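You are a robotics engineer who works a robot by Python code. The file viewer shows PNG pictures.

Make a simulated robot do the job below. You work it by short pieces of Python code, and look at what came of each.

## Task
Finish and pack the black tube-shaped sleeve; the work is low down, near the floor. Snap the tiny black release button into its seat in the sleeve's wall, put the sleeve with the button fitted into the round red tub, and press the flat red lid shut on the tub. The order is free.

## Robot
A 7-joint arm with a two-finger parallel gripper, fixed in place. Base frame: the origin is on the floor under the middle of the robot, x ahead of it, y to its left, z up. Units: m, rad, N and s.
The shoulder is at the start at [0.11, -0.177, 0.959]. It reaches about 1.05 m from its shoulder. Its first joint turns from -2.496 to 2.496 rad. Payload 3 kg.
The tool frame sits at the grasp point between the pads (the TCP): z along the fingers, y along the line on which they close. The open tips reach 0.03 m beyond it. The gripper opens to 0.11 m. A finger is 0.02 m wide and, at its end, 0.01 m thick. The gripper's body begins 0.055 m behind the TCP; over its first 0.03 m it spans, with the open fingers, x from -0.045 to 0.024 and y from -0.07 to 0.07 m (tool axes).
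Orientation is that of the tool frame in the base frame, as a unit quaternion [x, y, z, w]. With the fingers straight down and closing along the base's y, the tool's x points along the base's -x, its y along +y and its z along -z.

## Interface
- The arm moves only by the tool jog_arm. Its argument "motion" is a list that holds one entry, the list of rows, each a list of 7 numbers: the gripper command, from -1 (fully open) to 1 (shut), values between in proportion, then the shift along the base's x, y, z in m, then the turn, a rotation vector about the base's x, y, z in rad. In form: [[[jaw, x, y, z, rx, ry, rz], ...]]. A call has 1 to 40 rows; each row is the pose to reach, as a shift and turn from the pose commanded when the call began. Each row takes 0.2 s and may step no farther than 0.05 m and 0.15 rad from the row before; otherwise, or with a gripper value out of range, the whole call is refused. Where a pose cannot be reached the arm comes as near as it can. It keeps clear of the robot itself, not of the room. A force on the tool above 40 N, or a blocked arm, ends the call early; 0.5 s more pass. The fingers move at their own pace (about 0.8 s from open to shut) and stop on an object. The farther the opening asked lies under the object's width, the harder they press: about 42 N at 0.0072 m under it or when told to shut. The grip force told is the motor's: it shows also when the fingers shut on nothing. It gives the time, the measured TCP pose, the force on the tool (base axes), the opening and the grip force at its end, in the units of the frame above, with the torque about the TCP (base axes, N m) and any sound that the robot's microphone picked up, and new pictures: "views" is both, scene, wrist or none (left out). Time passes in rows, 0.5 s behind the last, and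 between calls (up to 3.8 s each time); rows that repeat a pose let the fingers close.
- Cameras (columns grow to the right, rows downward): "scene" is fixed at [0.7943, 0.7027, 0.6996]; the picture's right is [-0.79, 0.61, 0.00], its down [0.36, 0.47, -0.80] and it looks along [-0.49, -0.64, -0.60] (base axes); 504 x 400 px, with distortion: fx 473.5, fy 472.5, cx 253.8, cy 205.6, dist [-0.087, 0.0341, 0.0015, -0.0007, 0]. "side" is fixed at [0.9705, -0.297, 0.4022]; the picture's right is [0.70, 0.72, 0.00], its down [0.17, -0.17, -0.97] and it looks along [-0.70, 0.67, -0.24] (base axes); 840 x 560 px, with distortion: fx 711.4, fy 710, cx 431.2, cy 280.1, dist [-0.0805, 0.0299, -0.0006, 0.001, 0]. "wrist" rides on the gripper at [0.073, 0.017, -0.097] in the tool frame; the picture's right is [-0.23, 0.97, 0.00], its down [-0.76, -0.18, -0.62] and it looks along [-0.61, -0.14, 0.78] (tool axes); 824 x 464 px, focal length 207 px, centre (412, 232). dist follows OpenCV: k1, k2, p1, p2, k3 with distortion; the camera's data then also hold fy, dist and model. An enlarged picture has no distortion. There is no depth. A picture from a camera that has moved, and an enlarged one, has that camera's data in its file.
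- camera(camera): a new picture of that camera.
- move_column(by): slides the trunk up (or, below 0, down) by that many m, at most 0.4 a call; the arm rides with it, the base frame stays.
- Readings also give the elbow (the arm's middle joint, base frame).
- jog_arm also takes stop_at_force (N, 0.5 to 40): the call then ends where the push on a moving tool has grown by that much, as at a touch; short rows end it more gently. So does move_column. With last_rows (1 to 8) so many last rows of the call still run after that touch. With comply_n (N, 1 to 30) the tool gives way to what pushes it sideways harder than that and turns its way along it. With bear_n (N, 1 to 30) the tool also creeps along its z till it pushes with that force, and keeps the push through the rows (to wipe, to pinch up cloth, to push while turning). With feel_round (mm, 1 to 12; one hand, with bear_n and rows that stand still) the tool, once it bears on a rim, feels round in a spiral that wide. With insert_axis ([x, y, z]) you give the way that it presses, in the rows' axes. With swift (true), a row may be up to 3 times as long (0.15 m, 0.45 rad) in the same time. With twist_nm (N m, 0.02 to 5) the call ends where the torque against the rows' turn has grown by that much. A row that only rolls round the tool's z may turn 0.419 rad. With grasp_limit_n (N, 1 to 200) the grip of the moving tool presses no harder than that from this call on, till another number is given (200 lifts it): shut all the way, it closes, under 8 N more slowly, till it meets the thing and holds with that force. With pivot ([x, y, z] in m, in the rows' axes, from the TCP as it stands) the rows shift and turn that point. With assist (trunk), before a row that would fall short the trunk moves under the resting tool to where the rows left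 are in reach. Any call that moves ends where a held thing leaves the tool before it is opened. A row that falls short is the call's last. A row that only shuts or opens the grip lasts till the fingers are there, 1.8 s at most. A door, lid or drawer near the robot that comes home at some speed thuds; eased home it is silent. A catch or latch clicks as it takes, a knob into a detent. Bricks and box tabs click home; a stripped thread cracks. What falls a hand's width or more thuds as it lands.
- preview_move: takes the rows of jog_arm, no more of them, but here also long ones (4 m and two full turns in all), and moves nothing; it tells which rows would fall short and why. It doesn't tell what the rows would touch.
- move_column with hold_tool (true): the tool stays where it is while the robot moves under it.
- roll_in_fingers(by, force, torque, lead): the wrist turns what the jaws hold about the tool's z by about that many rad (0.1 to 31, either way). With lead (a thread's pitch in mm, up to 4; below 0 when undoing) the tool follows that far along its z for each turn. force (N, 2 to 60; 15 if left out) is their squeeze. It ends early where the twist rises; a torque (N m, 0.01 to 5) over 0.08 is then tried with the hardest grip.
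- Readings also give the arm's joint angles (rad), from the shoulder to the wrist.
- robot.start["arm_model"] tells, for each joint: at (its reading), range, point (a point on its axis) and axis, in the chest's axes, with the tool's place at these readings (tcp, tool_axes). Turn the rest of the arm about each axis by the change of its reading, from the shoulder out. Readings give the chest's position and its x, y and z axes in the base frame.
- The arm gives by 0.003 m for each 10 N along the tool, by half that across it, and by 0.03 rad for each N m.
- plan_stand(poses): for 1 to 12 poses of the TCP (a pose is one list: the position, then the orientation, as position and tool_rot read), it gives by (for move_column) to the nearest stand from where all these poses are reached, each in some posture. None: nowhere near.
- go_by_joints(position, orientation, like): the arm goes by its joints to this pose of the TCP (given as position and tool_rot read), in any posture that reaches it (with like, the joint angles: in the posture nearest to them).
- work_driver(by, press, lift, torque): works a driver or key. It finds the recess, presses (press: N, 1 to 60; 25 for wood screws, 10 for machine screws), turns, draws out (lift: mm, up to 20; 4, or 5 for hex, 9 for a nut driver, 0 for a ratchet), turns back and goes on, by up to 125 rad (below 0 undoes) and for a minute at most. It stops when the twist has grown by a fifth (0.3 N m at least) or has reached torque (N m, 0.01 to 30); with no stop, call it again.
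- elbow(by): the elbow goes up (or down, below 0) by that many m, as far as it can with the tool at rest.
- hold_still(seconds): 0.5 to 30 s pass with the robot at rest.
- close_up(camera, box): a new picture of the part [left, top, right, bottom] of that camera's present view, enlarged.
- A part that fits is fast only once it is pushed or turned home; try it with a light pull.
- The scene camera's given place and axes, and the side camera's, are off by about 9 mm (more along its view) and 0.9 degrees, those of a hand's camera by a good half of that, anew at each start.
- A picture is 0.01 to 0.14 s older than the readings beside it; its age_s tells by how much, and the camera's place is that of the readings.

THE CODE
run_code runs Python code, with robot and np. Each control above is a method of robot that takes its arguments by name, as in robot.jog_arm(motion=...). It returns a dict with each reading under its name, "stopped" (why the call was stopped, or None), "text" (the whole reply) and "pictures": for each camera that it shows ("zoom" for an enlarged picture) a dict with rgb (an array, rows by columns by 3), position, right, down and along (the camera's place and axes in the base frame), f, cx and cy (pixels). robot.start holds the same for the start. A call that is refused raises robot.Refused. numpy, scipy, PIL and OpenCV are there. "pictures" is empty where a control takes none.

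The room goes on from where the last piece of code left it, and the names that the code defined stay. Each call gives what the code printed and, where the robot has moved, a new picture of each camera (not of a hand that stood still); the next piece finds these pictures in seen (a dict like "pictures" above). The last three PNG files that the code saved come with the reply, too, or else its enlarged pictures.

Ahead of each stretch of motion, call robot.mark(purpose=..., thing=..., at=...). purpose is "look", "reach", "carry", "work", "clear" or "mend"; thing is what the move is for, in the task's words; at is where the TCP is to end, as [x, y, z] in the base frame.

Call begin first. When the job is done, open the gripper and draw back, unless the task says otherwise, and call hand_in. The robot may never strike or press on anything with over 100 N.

Request:
begin()

```text
The code runs in /workdir/runs/start0.
t: 0.0
position: [0.6243, -0.0128, 0.3315]
tool_rot: [0.001, 1.0, 0.0, -0.001]
wrist_force: [0.3, -0.8, -0.2]
wrist_torque: [0.01, 0.01, 0.01]
opening: 0.1099
gripper_force: 0.1
joint angles: [-0.283, 0.192, -0.028, 0.363, -0.052, -0.677, 0.291]
elbow: [0.4163, -0.0728, 0.5385]
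trunk travel left (down, up): [-0.266, 0.624]
chest position: [0.0015, -0.0007, 0.8733]
chest axes: [[1.0, 0.0004, -0.0017], [-0.0004, 1.0, 0.0008], [0.0017, -0.0008, 1.0]]
at 0 s; pictures: scene, wrist, side
```

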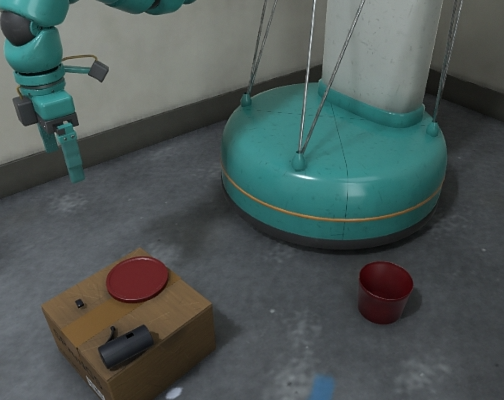

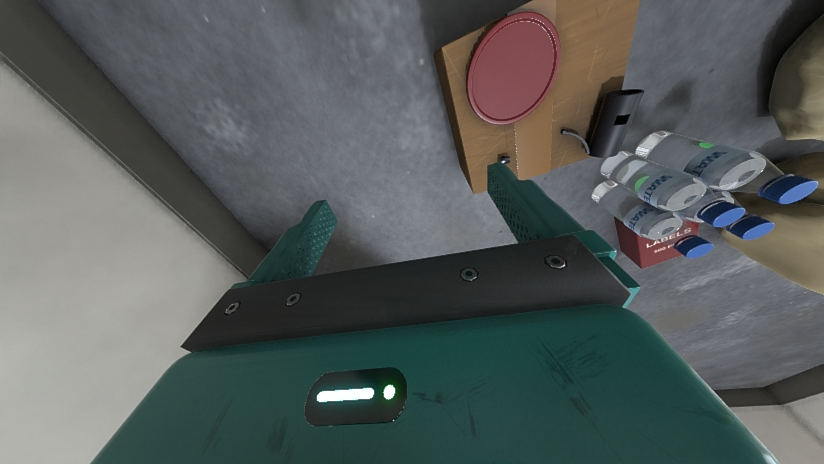

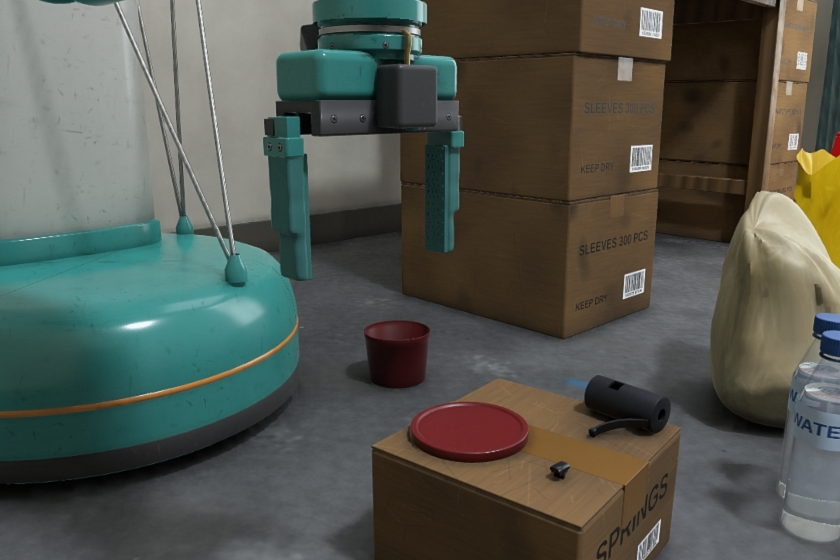

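```python
from PIL import Image
import cv2
print(robot.start.keys())
print(robot.start['arm_model'])
for k,v in robot.start['pictures'].items():
    print(k,{a:b for a,b in v.items() if a!='rgb'})
z1=robot.close_up(camera='side',box=[540,360,690,460])
z2=robot.close_up(camera='side',box=[520,440,610,500])
z3=robot.close_up(camera='scene',box=[60,285,170,375])
print(z1['text'])
```

```text
dict_keys(['stopped', 'text', 't', 'position', 'tool_rot', 'wrist_force', 'wrist_torque', 'opening', 'gripper_force', 'joint angles', 'elbow', 'trunk travel left (down, up)', 'chest position', 'chest axes', 'pictures', 'arm_model'])
{'at': [-0.28309, 0.19234, -0.02793, 0.36373, -0.05219, -0.67684, 0.2906], 'range': [[-2.46091, 2.46091], [-0.41888, 0.64577], [-0.62832, 0.62832], [-0.29671, 0.64577], [-2.86234, 2.86234], [-0.68068, 0.68068], [-3.00197, 3.00197]], 'point': [[0.1084, -0.1764, 0.0854], [0.1442, -0.1663, -0.1238], [0.2121, -0.1448, -0.2329], [0.4162, -0.0736, -0.3362], [0.472, -0.0569, -0.3071], [0.623, -0.0119, -0.3452], [0.6232, -0.0119, -0.4052]], 'axis': [[0.0017, -0.0008, -1.0], [0.8379, -2.8806, 0.0038], [-1.6076, -0.469, -1.0935], [1.2327, -3.801, -0.1819], [0.8573, 0.2567, 0.4463], [0.8586, -2.8745, 0.0038], [0.0031, -0.0004, -1.0]], 'slides': [False, False, False, False, False, False, False], 'tcp': [0.6236, -0.0119, -0.5402], 'tool_axes': [[-1.0, 0.0003, -0.0031], [0.0003, 1.0, -0.0004], [0.0031, -0.0004, -1.0]]}
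scene {'position': array([0.7943, 0.7027, 0.6996]), 'right': array([-0.7929,  0.6094,  0.    ]), 'down': array([ 0.3649,  0.4747, -0.801 ]), 'along': array([-0.4881, -0.6351, -0.5987]), 'f': 473.5, 'cx': 253.8, 'cy': 205.6, 'fy': 472.5, 'dist': array([-0.087 ,  0.0341,  0.0015, -0.0007,  0.    ]), 'model': 'radial', 'age_s': 0.05}
wrist {'position': array([0.5505, 0.0044, 0.427 ]), 'right': array([2.279e-01, 9.737e-01, 6.000e-04]), 'down': array([ 0.7622, -0.1786,  0.6223]), 'along': array([ 0.606 , -0.1413, -0.7828]), 'f': 206.6, 'cx': 412.0, 'cy': 232.0, 'age_s': 0.034}
side {'position': array([ 0.9705, -0.297 ,  0.4022]), 'right': array([0.6954, 0.7186, 0.    ]), 'down': array([ 0.175 , -0.1693, -0.9699]), 'along': array([-0.697 ,  0.6745, -0.2435]), 'f': 711.4, 'cx': 431.2, 'cy': 280.1, 'fy': 710.0, 'dist': array([-0.0805,  0.0299, -0.0006,  0.001 ,  0.    ]), 'model': 'radial', 'age_s': 0.03}
5.47 times; it has an f, cx and cy of its own
at 0 s; pictures: 002_zoom.png, 003_zoom.png, 004_zoom.png
```

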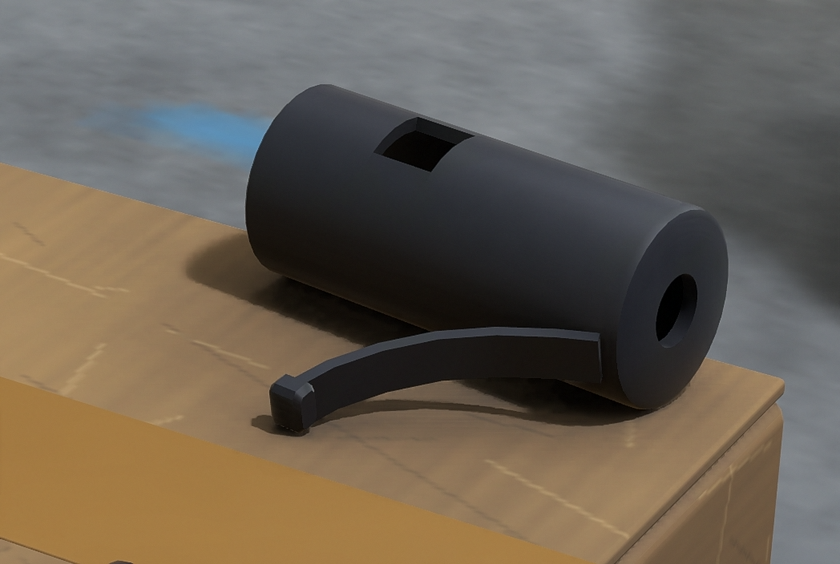

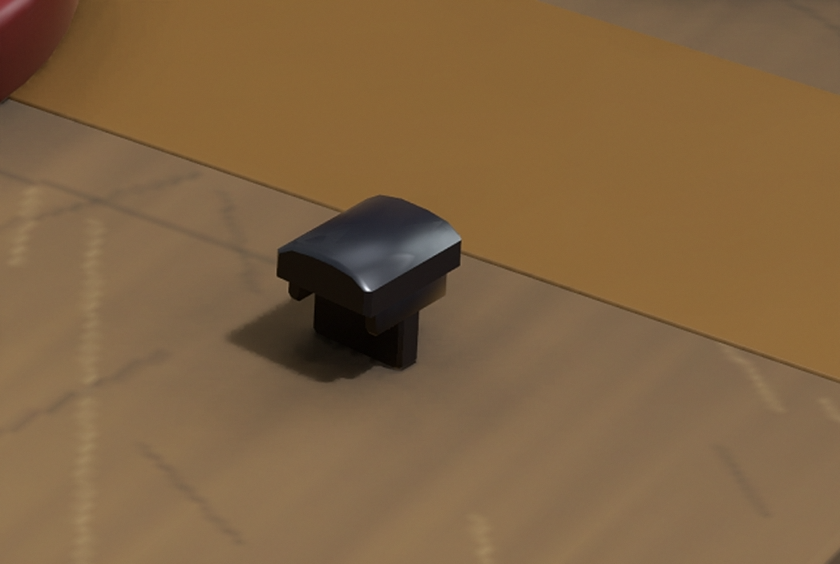

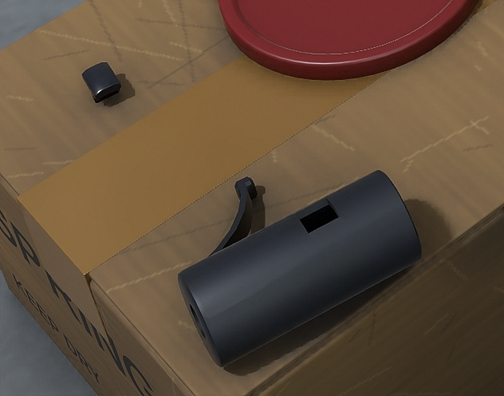

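```python
Z={}
def zoom(name,cam,box):
    r=robot.close_up(camera=cam,box=box); p=r['pictures']['zoom']; Z[name]=p; return p
zoom('btn_side','side',[540,455,580,485])
zoom('btn_scene','scene',[68,294,92,313])
zoom('btn_wrist','wrist',[485,148,525,171])
for k,v in Z.items(): print(k,v['rgb'].shape,{a:b for a,b in v.items() if a!='rgb'})
```

```text
btn_side (564, 840, 3) {'position': array([ 0.9705, -0.297 ,  0.4022]), 'right': array([0.6954, 0.7186, 0.    ]), 'down': array([ 0.175 , -0.1693, -0.9699]), 'along': array([-0.697 ,  0.6745, -0.2435]), 'f': 10600.6, 'cx': -1514.7, 'cy': -2577.8, 'age_s': 0.03}
btn_scene (396, 504, 3) {'position': array([0.7943, 0.7027, 0.6996]), 'right': array([-0.7929,  0.6094,  0.    ]), 'down': array([ 0.3649,  0.4747, -0.801 ]), 'along': array([-0.4881, -0.6351, -0.5987]), 'f': 6985.4, 'cx': 2851.0, 'cy': -1268.4, 'age_s': 0.05}
btn_wrist (464, 824, 3) {'position': array([0.5505, 0.0044, 0.427 ]), 'right': array([2.279e-01, 9.737e-01, 6.000e-04]), 'down': array([ 0.7622, -0.1786,  0.6223]), 'along': array([ 0.606 , -0.1413, -0.7828]), 'f': 3305.1, 'cx': -1076.0, 'cy': 1392.0, 'age_s': 0.034}
at 0 s; pictures: 005_zoom.png, 006_zoom.png, 007_zoom.png
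```

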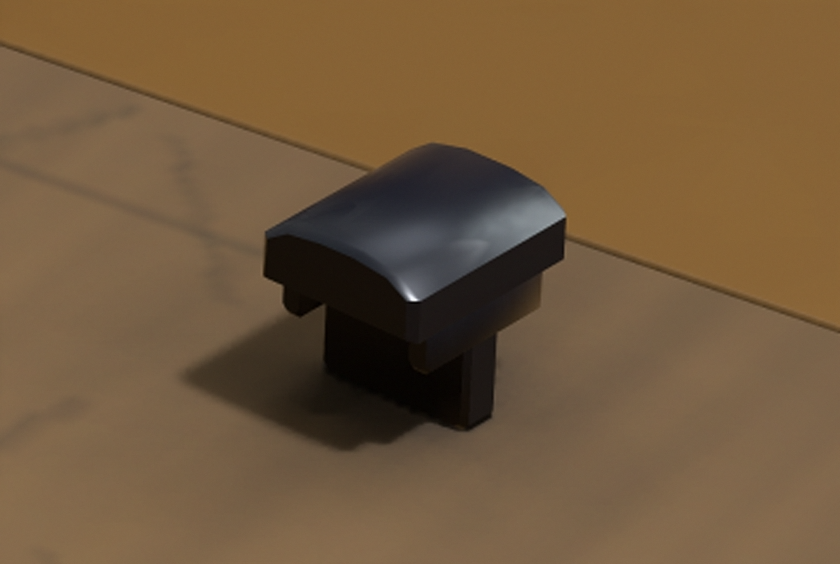

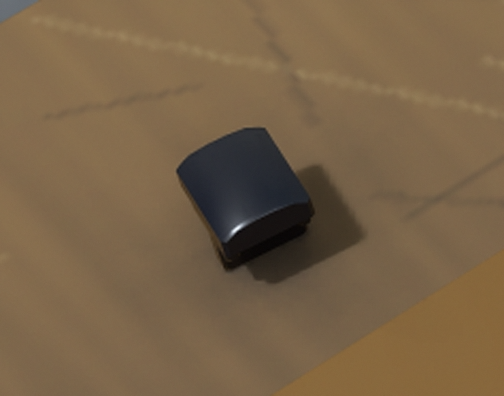

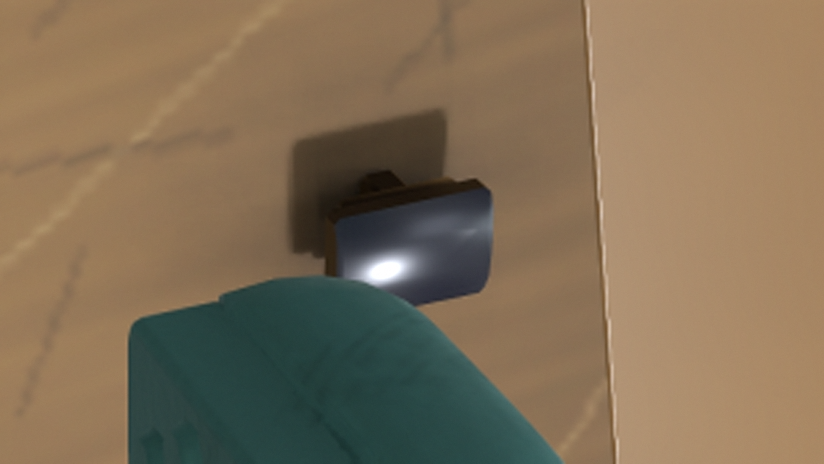

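```python
zoom('hole_side','side',[595,370,640,400])
zoom('hole_scene','scene',[95,320,160,372])
zoom('hole_wrist','wrist',[540,80,680,165])
```

```text
at 0 s; pictures: 008_zoom.png, 009_zoom.png, 010_zoom.png
```

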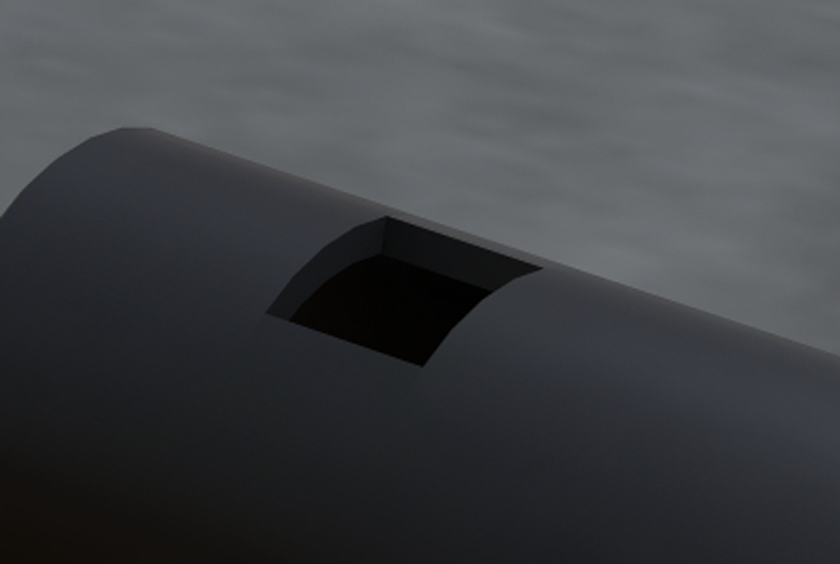

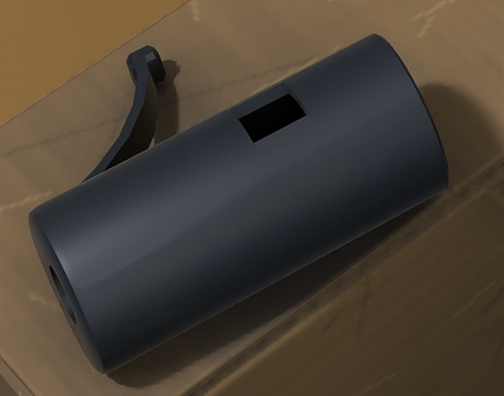

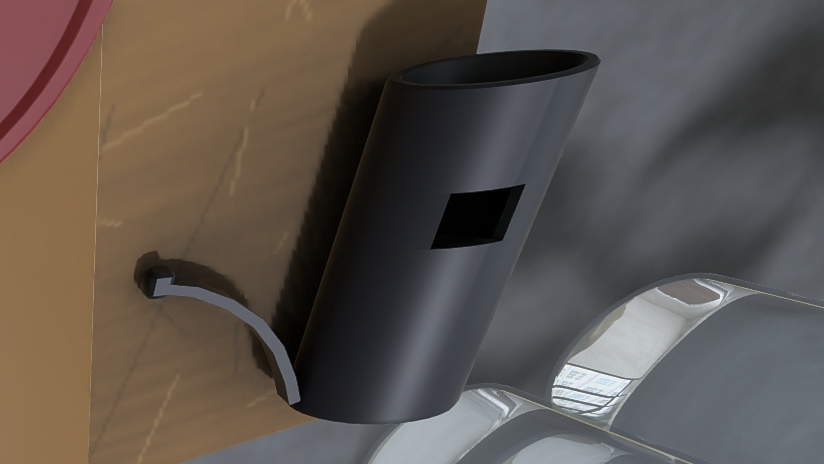

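```python
zoom('tub_side','side',[340,310,460,395])
zoom('tub_scene','scene',[340,255,430,330])
zoom('lid_side','side',[400,390,540,480])
```

```text
at 0 s; pictures: 011_zoom.png, 012_zoom.png, 013_zoom.png
```

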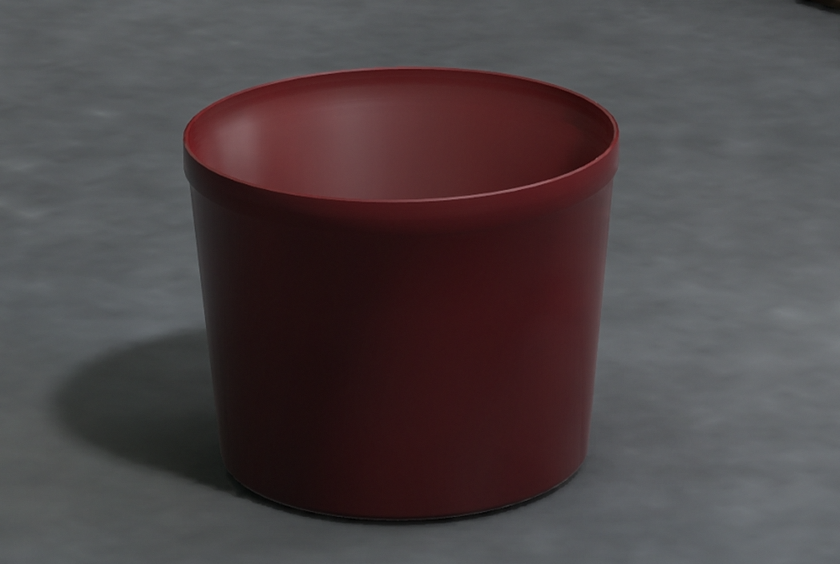

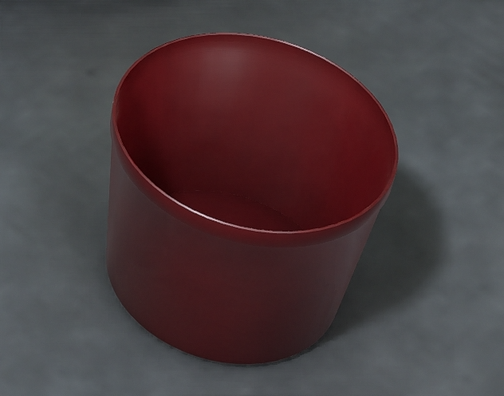

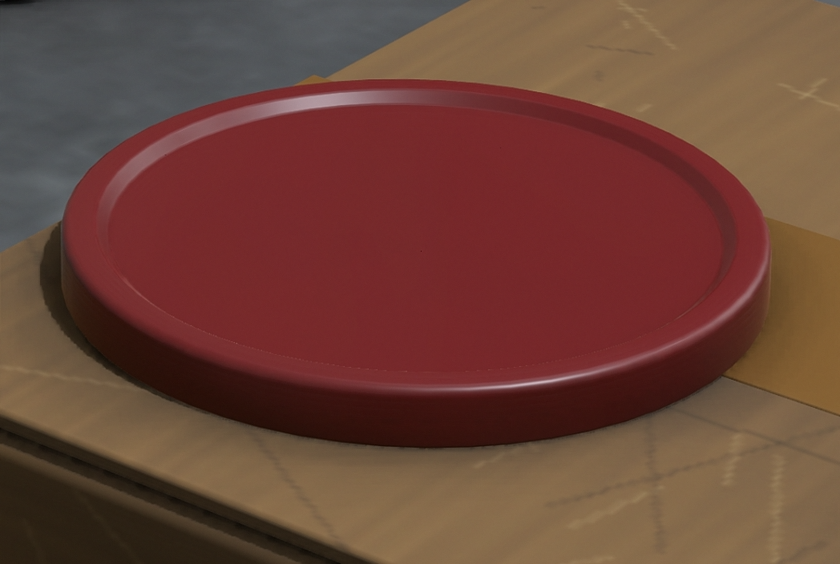

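```python
from scipy.spatial.transform import Rotation as Rot
from scipy.optimize import least_squares
np.set_printoptions(precision=4,suppress=True,linewidth=160)
def camR(p):
    M=np.array([p['right'],p['down'],p['along']],float).T
    U,_,Vt=np.linalg.svd(M); return U@Vt
def ray(p,uv):
    if 'dist' in p:
        K=np.array([[p['f'],0,p['cx']],[0,p['fy'],p['cy']],[0,0,1]])
        x,y=cv2.undistortPoints(np.array([[uv]],float),K,np.array(p['dist']))[0,0]
    else:
        x=(uv[0]-p['cx'])/p['f'];y=(uv[1]-p['cy'])/p['f']
    d=camR(p)@np.array([x,y,1.]); return np.array(p['position'],float),d/np.linalg.norm(d)
def tri(rays):
    A=np.zeros((3,3));b=np.zeros(3)
    for o,d in rays:
        M=np.eye(3)-np.outer(d,d);A+=M;b+=M@o
    X=np.linalg.solve(A,b)
    return X,[round(np.linalg.norm(np.cross(X-o,d))*1000,1) for o,d in rays]
def onz(r,z):
    o,d=r; return o+d*(z-o[2])/d[2]
# hole corners
hs=[(266,313),(387,216),(543,267),(423,367)]  # open end -y, open end +y, closed end +y, closed end -y
hc=[(279,79),(306,116),(252,143),(227,107)]
hw=[(441,193),(525,184),(503,240),(419,249)]
for a,b,c in zip(hs,hc,hw):
    print(tri([ray(Z['hole_side'],a),ray(Z['hole_scene'],b),ray(Z['hole_wrist'],c)]), tri([ray(Z['hole_side'],a),ray(Z['hole_scene'],b)]))
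print(tri([ray(Z['btn_side'],(415,210)),ray(Z['btn_scene'],(243,178)),ray(Z['btn_wrist'],(415,250))]))
print(tri([ray(Z['tub_side'],(402,130)),ray(Z['tub_scene'],(256,130))]))
zoom('fingA_side','side',[250,200,350,290])
zoom('fingB_side','side',[400,180,490,260])
zoom('fing_scene','scene',[20,115,110,190])
```

```text
(array([0.6564, 0.2384, 0.1426]), [np.float64(10.1), np.float64(12.6), np.float64(5.6)]) (array([0.6594, 0.2396, 0.1457]), [np.float64(10.9), np.float64(10.9)])
(array([0.6569, 0.2524, 0.1457]), [np.float64(10.2), np.float64(12.6), np.float64(4.7)]) (array([0.6595, 0.253 , 0.1482]), [np.float64(11.1), np.float64(11.1)])
(array([0.6681, 0.2521, 0.1458]), [np.float64(10.2), np.float64(12.6), np.float64(4.7)]) (array([0.6707, 0.2528, 0.1483]), [np.float64(11.1), np.float64(11.1)])
(array([0.6677, 0.2382, 0.1424]), [np.float64(10.4), np.float64(12.5), np.float64(5.4)]) (array([0.6704, 0.2397, 0.1456]), [np.float64(11.0), np.float64(11.0)])
(array([0.6927, 0.1179, 0.1225]), [np.float64(11.3), np.float64(14.1), np.float64(6.3)])
(array([0.2213, 0.3632, 0.072 ]), [np.float64(5.6), np.float64(5.6)])
at 0 s; pictures: 014_zoom.png, 015_zoom.png, 016_zoom.png
```

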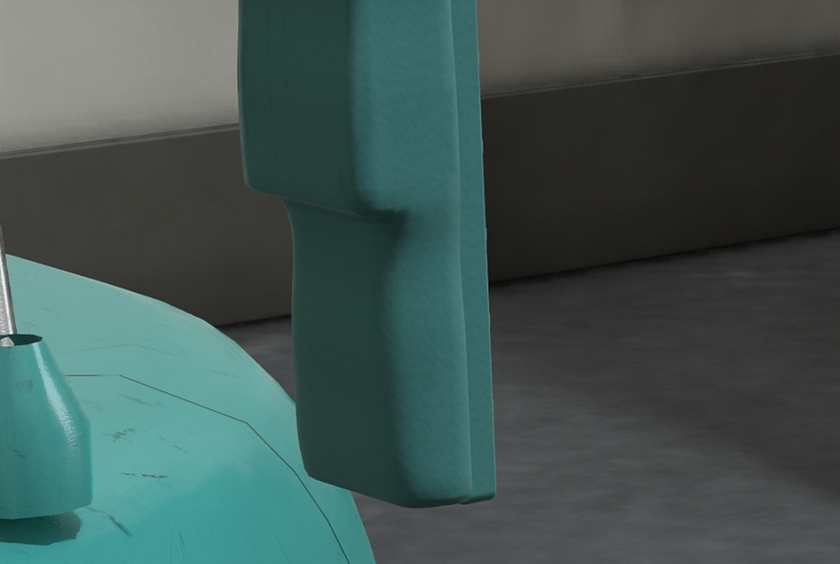

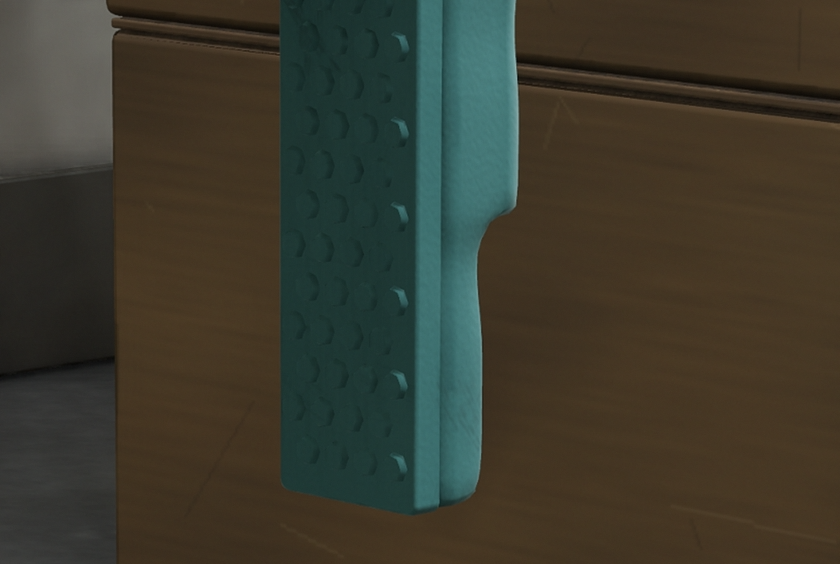

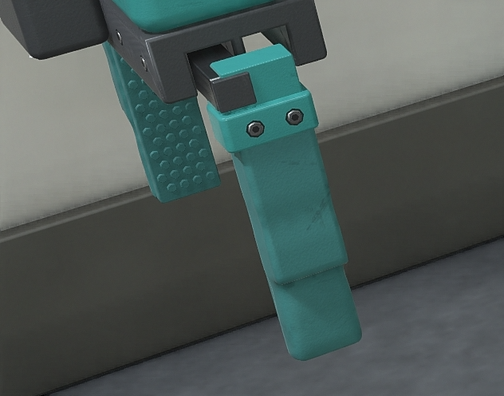

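```python
zoom('fingA_wrist','wrist',[270,190,370,246])
zoom('fingB_wrist','wrist',[460,155,560,211])
zoom('box_wrist','wrist',[400,0,760,203])
```

```text
at 0 s; pictures: 017_zoom.png, 018_zoom.png, 019_zoom.png
```

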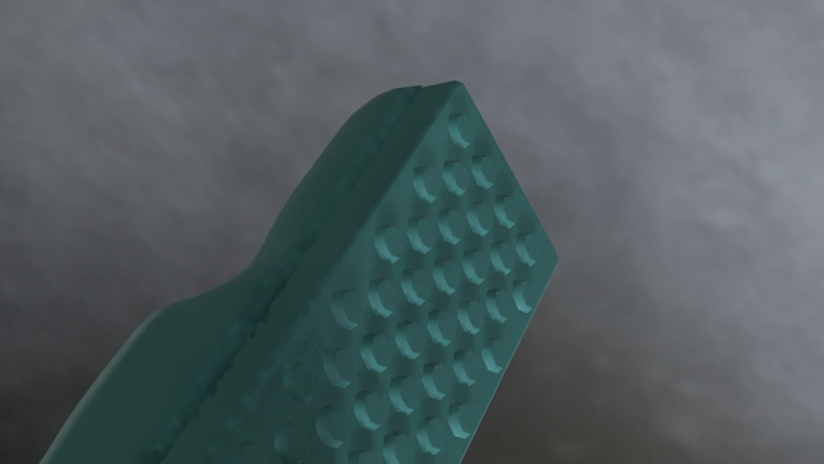

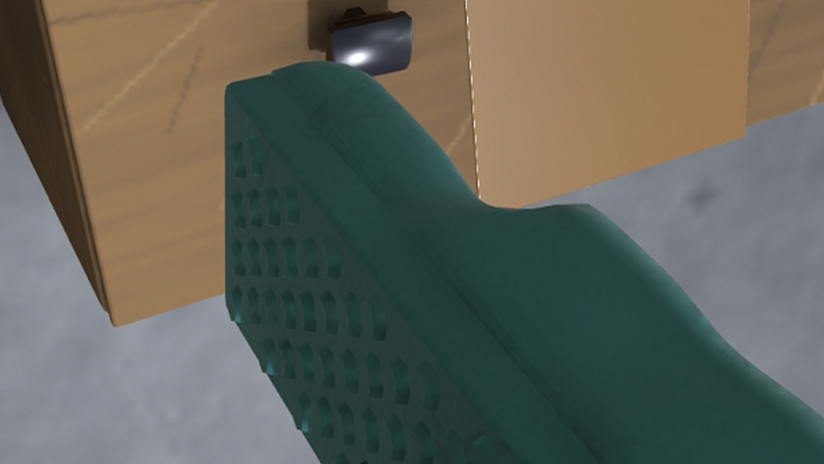

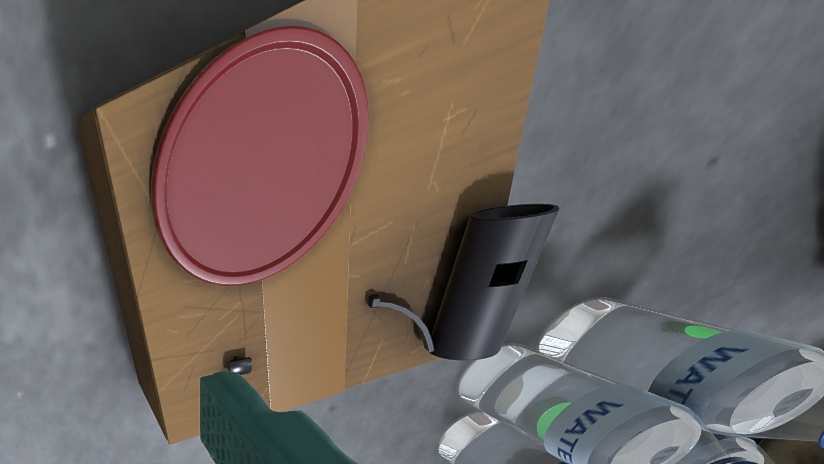

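```python
zoom('box_scene','scene',[30,240,230,398])
zoom('box_side','side',[360,345,690,559])
zoom('lid_scene','scene',[95,243,180,310])
```

```text
at 0 s; pictures: 020_zoom.png, 021_zoom.png, 022_zoom.png
```

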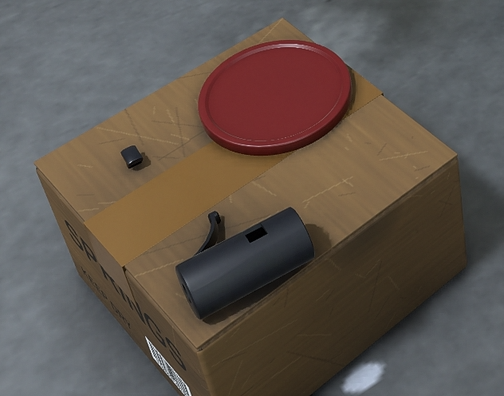

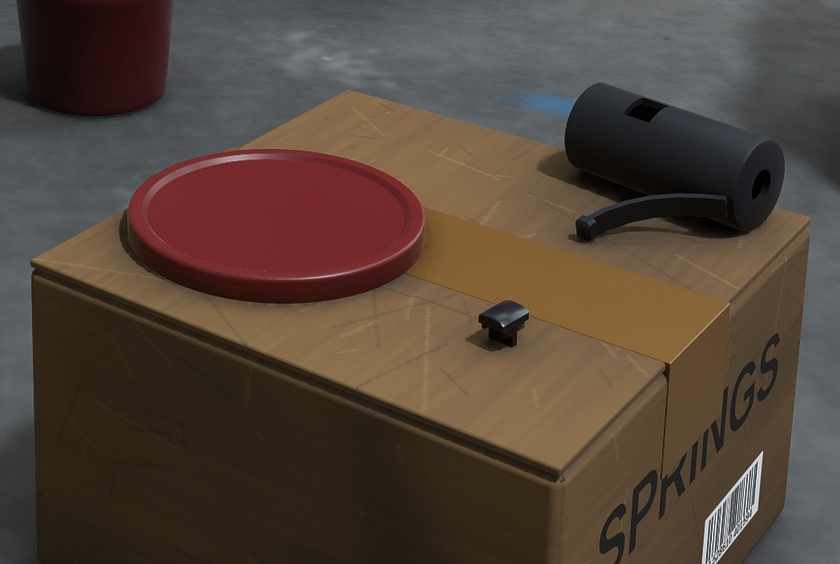

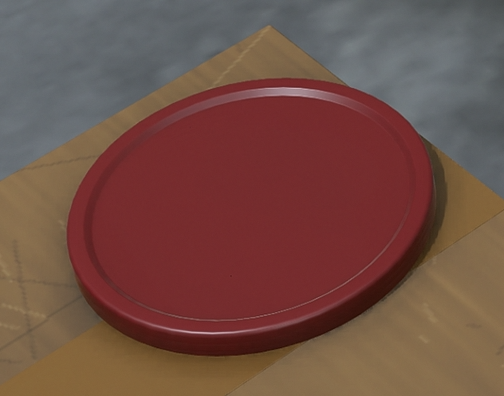

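```python
from PIL import ImageDraw
SZ={'scene':(504,400),'side':(840,560),'wrist':(824,464)}
def zoomc(name,cam,u,v,mag=6):
    W,H=SZ[cam]; w=W/mag/2;h=H/mag/2
    u=min(max(u,w),W-w); v=min(max(v,h),H-h)
    r=robot.close_up(camera=cam,box=[u-w,v-h,u+w,v+h]); p=r['pictures']['zoom']; p['cam']=cam; Z[name]=p
    if cam=='wrist': p['tool']=CUR.copy()
    return p
for k,p in Z.items(): p['cam']=k.split('_')[-1]
def poseT(r):
    T=np.eye(4);T[:3,:3]=Rot.from_quat(r['tool_rot']).as_matrix();T[:3,3]=r['position'];return T
CUR=poseT(robot.start); T0=CUR.copy()
print(robot.start['position'],robot.start['tool_rot'])
def proj0(p,X):
    c=camR(p).T@(np.array(X)-p['position'])
    if 'dist' in p:
        K=np.array([[p['f'],0,p['cx']],[0,p['fy'],p['cy']],[0,0,1]])
        return cv2.projectPoints(c[None],np.zeros(3),np.zeros(3),K,np.array(p['dist']))[0][0,0]
    return np.array([p['f']*c[0]/c[2]+p['cx'],p['f']*c[1]/c[2]+p['cy']])
def transfer(p,uv,q):
    o,d=ray(p,uv); return proj0(q,o+d)
def tile(p,uv,half=30,s=5,label='',gamma=0.7,marks=()):
    u0=int(round(uv[0]))-half;v0=int(round(uv[1]))-half
    a=(255*(p['rgb']/255.)**gamma).astype(np.uint8)
    im=Image.fromarray(a).crop((u0,v0,u0+2*half,v0+2*half)).resize((2*half*s,2*half*s),Image.BICUBIC)
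    d=ImageDraw.Draw(im); st=10 if half<=45 else (20 if half<=100 else 50)
    for u in range((u0//st+1)*st,u0+2*half,st):
        x=(u-u0+0.5)*s; d.line([x,0,x,6],fill='yellow'); d.text((x-8,7),str(u),fill='yellow')
        for v in range((v0//st+1)*st,v0+2*half,st):
            y=(v-v0+0.5)*s; d.rectangle([x-.5,y-.5,x+.5,y+.5],fill='yellow')
    for v in range((v0//st+1)*st,v0+2*half,st):
        y=(v-v0+0.5)*s; d.line([0,y,6,y],fill='yellow'); d.text((8,y-5),str(v),fill='yellow')
    for m in marks:
        x=(m[0]-u0+0.5)*s;y=(m[1]-v0+0.5)*s; d.line([x-5,y,x+5,y],fill='red');d.line([x,y-5,x,y+5],fill='red')
    d.text((40,2*half*s-14),label,fill='cyan'); return im
def montage(ims,cols,fn):
    w,h=ims[0].size; rows=(len(ims)+cols-1)//cols
    M=Image.new('RGB',(w*cols,h*rows))
    for i,im in enumerate(ims): M.paste(im,((i%cols)*w,(i//cols)*h))
    M.save(fn)
P0=robot.start['pictures']
rough={'scene':{'c_mm':(281,18),'c_pm':(35,162),'c_pp':(198,349),'c_mp':(458,154),'t_pm':(84,222),'t_pp':(123,265),'t_mp':(383,93)},
'side':{'c_mm':(31,261),'c_pm':(558,471),'c_pp':(810,217),'c_mp':(347,90),'t_pm':(669,364),'t_pp':(730,303),'t_mp':(234,147)},
'wrist':{'c_mm':(96,109),'c_pm':(169,444),'t_pp':(345,389),'t_mm':(246,29)}}
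for cam in rough:
    ims=[]
    for n,uv in rough[cam].items():
        f=transfer(Z['box_'+cam],uv,P0[cam]); p=zoomc(n+'_'+cam,cam,*f)
        c=transfer(Z['box_'+cam],uv,p); ims.append(tile(p,c,label=n+' '+cam+' %.0f %.0f'%tuple(c),marks=[c]))
    montage(ims,4,'m_'+cam+'.png')
```

```text
[0.6243, -0.0128, 0.3315] [0.001, 1.0, 0.0, -0.001]
at 0 s; pictures: m_scene.png, m_side.png, m_wrist.png
```

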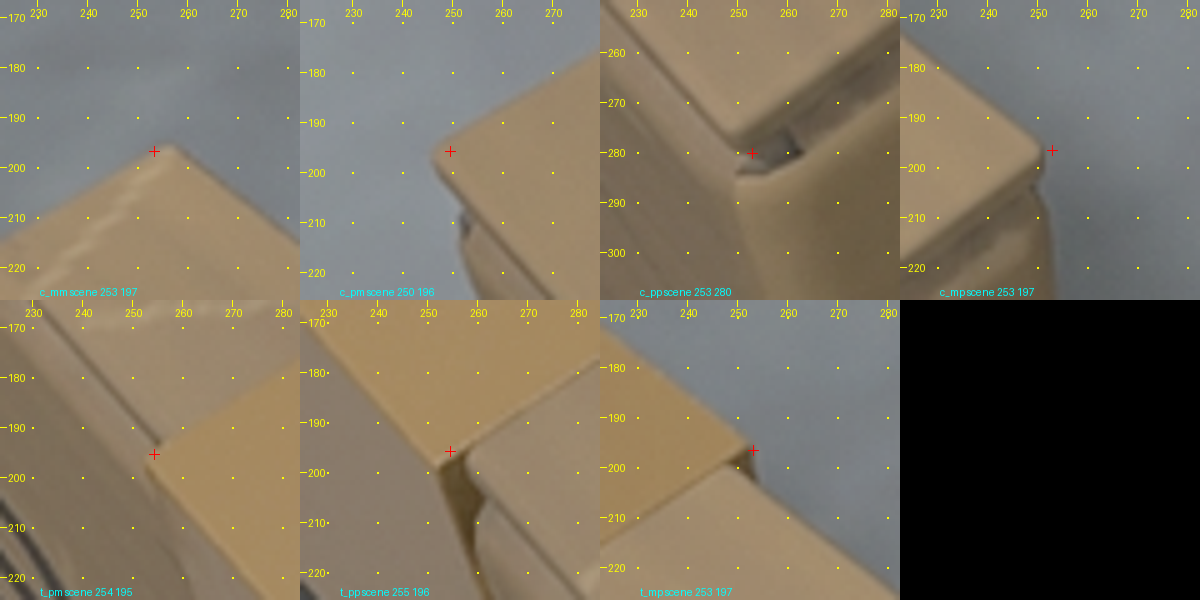

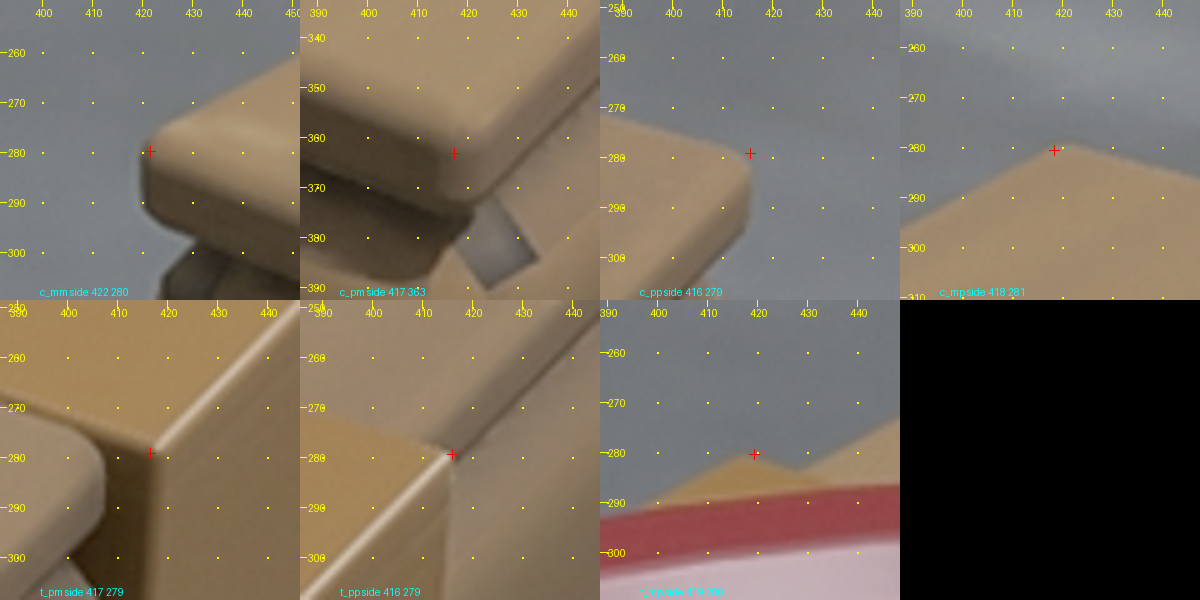

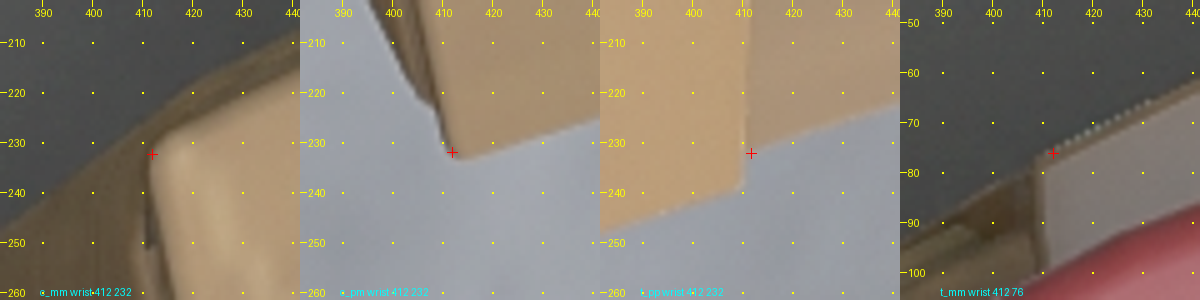

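```python
for k,p in Z.items():
    if p['cam']=='wrist': p['tool']=T0.copy()
L=[('fingA_side',(495,498)),('fingB_side',(282,491)),('fingB_side',(415,515)),('fing_scene',(161,203)),('fing_scene',(221,185)),('fingA_wrist',(459,79)),('fingA_wrist',(559,262)),('fingB_wrist',(226,84)),('fingB_wrist',(226,310))]
montage([tile(Z[n],uv,label=n+str(uv),marks=[uv]) for n,uv in L],5,'m1.png')
L=[('hole_side',a) for a in hs]+[('hole_scene',a) for a in hc]+[('hole_wrist',a) for a in hw]
montage([tile(Z[n],uv,label=n+str(uv),marks=[uv],gamma=0.5) for n,uv in L],4,'m2.png')
```

```text
at 0 s; pictures: m1.png, m2.png
```

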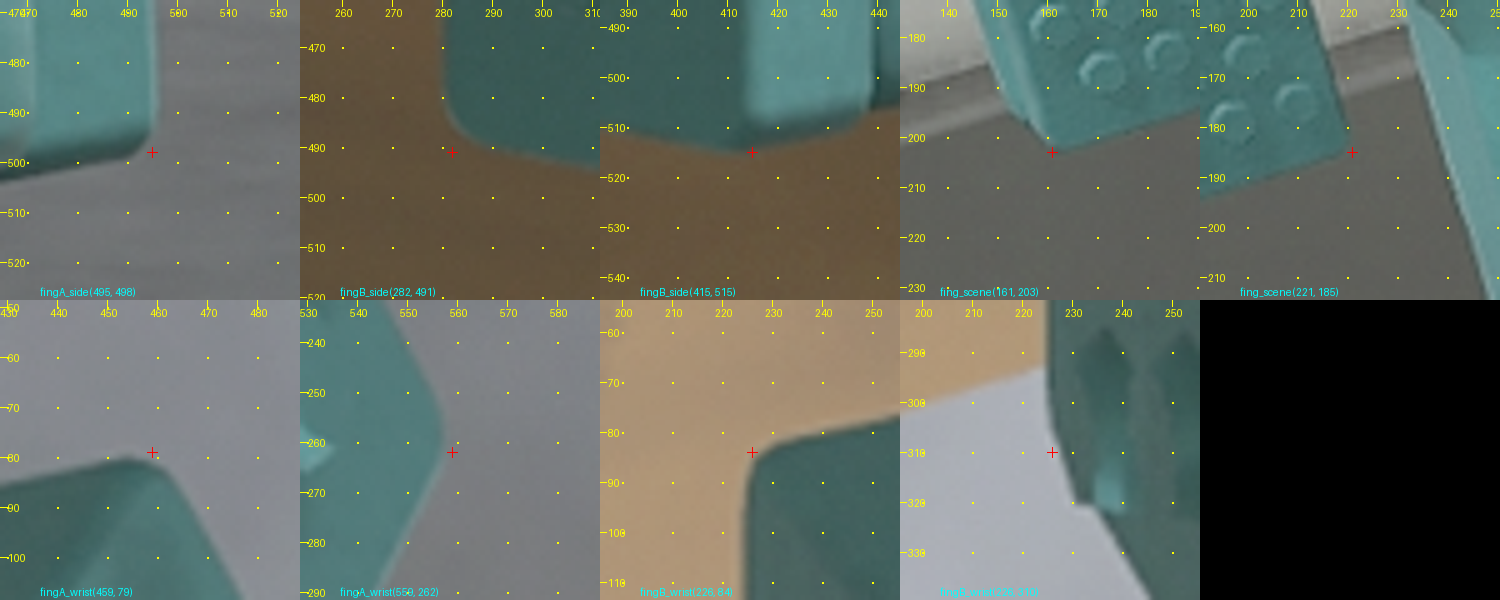

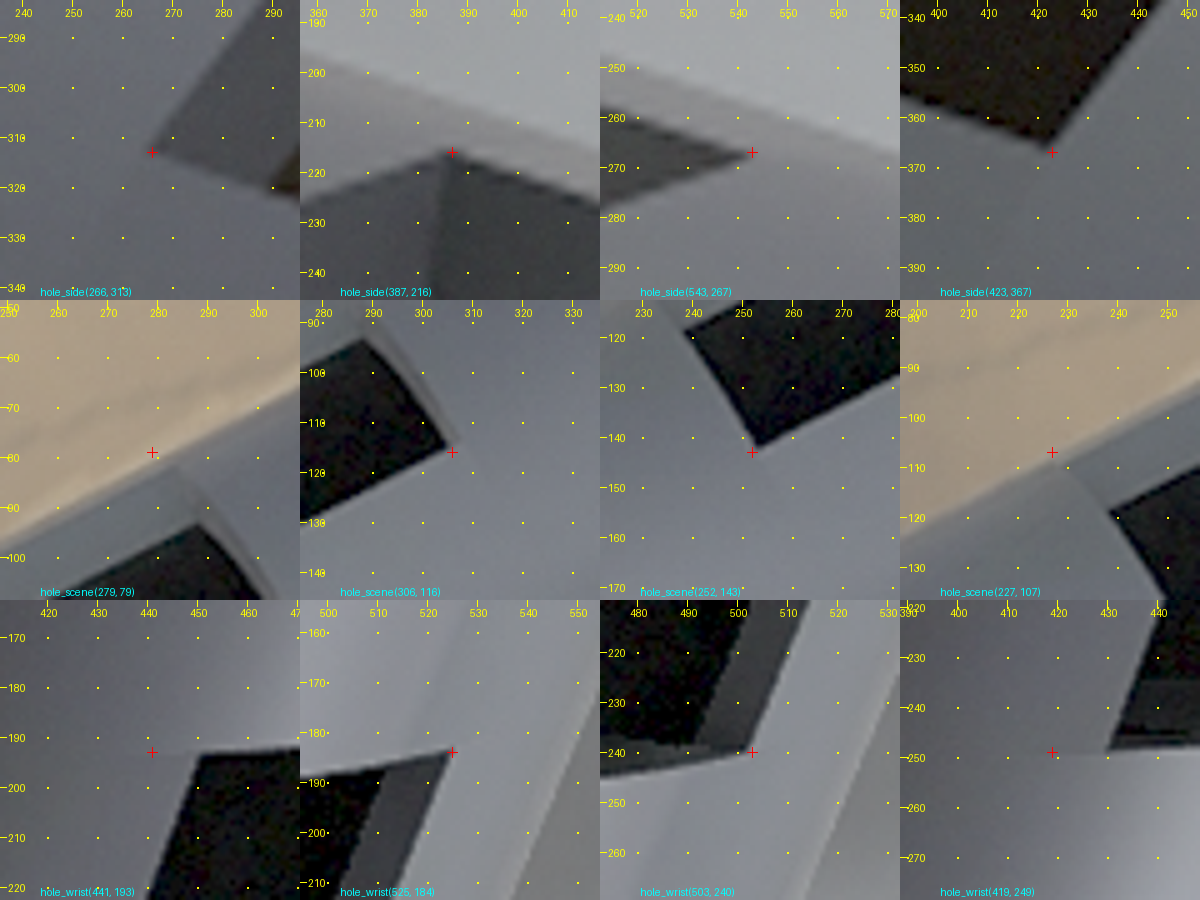

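```python
zoomc('lid_wrist','wrist',513,68,mag=3.3)
def redness(p):
    a=cv2.GaussianBlur(p['rgb'].astype(np.float32),(0,0),0.8)+4
    return (a[...,0]-a[...,1])/(a[...,0]+a[...,1]) + 1.0*(a[...,2]-a[...,1])/(a[...,2]+a[...,1])
def redmask(p,th=0.18):
    m=(redness(p)>th).astype(np.uint8)
    m=cv2.morphologyEx(m,cv2.MORPH_OPEN,np.ones((3,3)))
    n,l,s,c=cv2.connectedComponentsWithStats(m); m=(l==1+np.argmax(s[1:,4])).astype(np.uint8)
    cs,_=cv2.findContours(m,cv2.RETR_EXTERNAL,cv2.CHAIN_APPROX_NONE)
    return cv2.convexHull(max(cs,key=len))[:,0].astype(float)
ims=[];HULL={}
for n in ['tub_side','tub_scene','lid_side','lid_scene','lid_wrist']:
    h=redmask(Z[n]);HULL[n]=h
    a=(255*(Z[n]['rgb']/255.)**0.6).astype(np.uint8).copy(); cv2.polylines(a,[h.astype(np.int32)],True,(0,255,0),1)
    im=Image.new('RGB',(840,564)); im.paste(Image.fromarray(a)); ims.append(im)
montage(ims,2,'m1.png')
```

```text
at 0 s; pictures: m1.png
```

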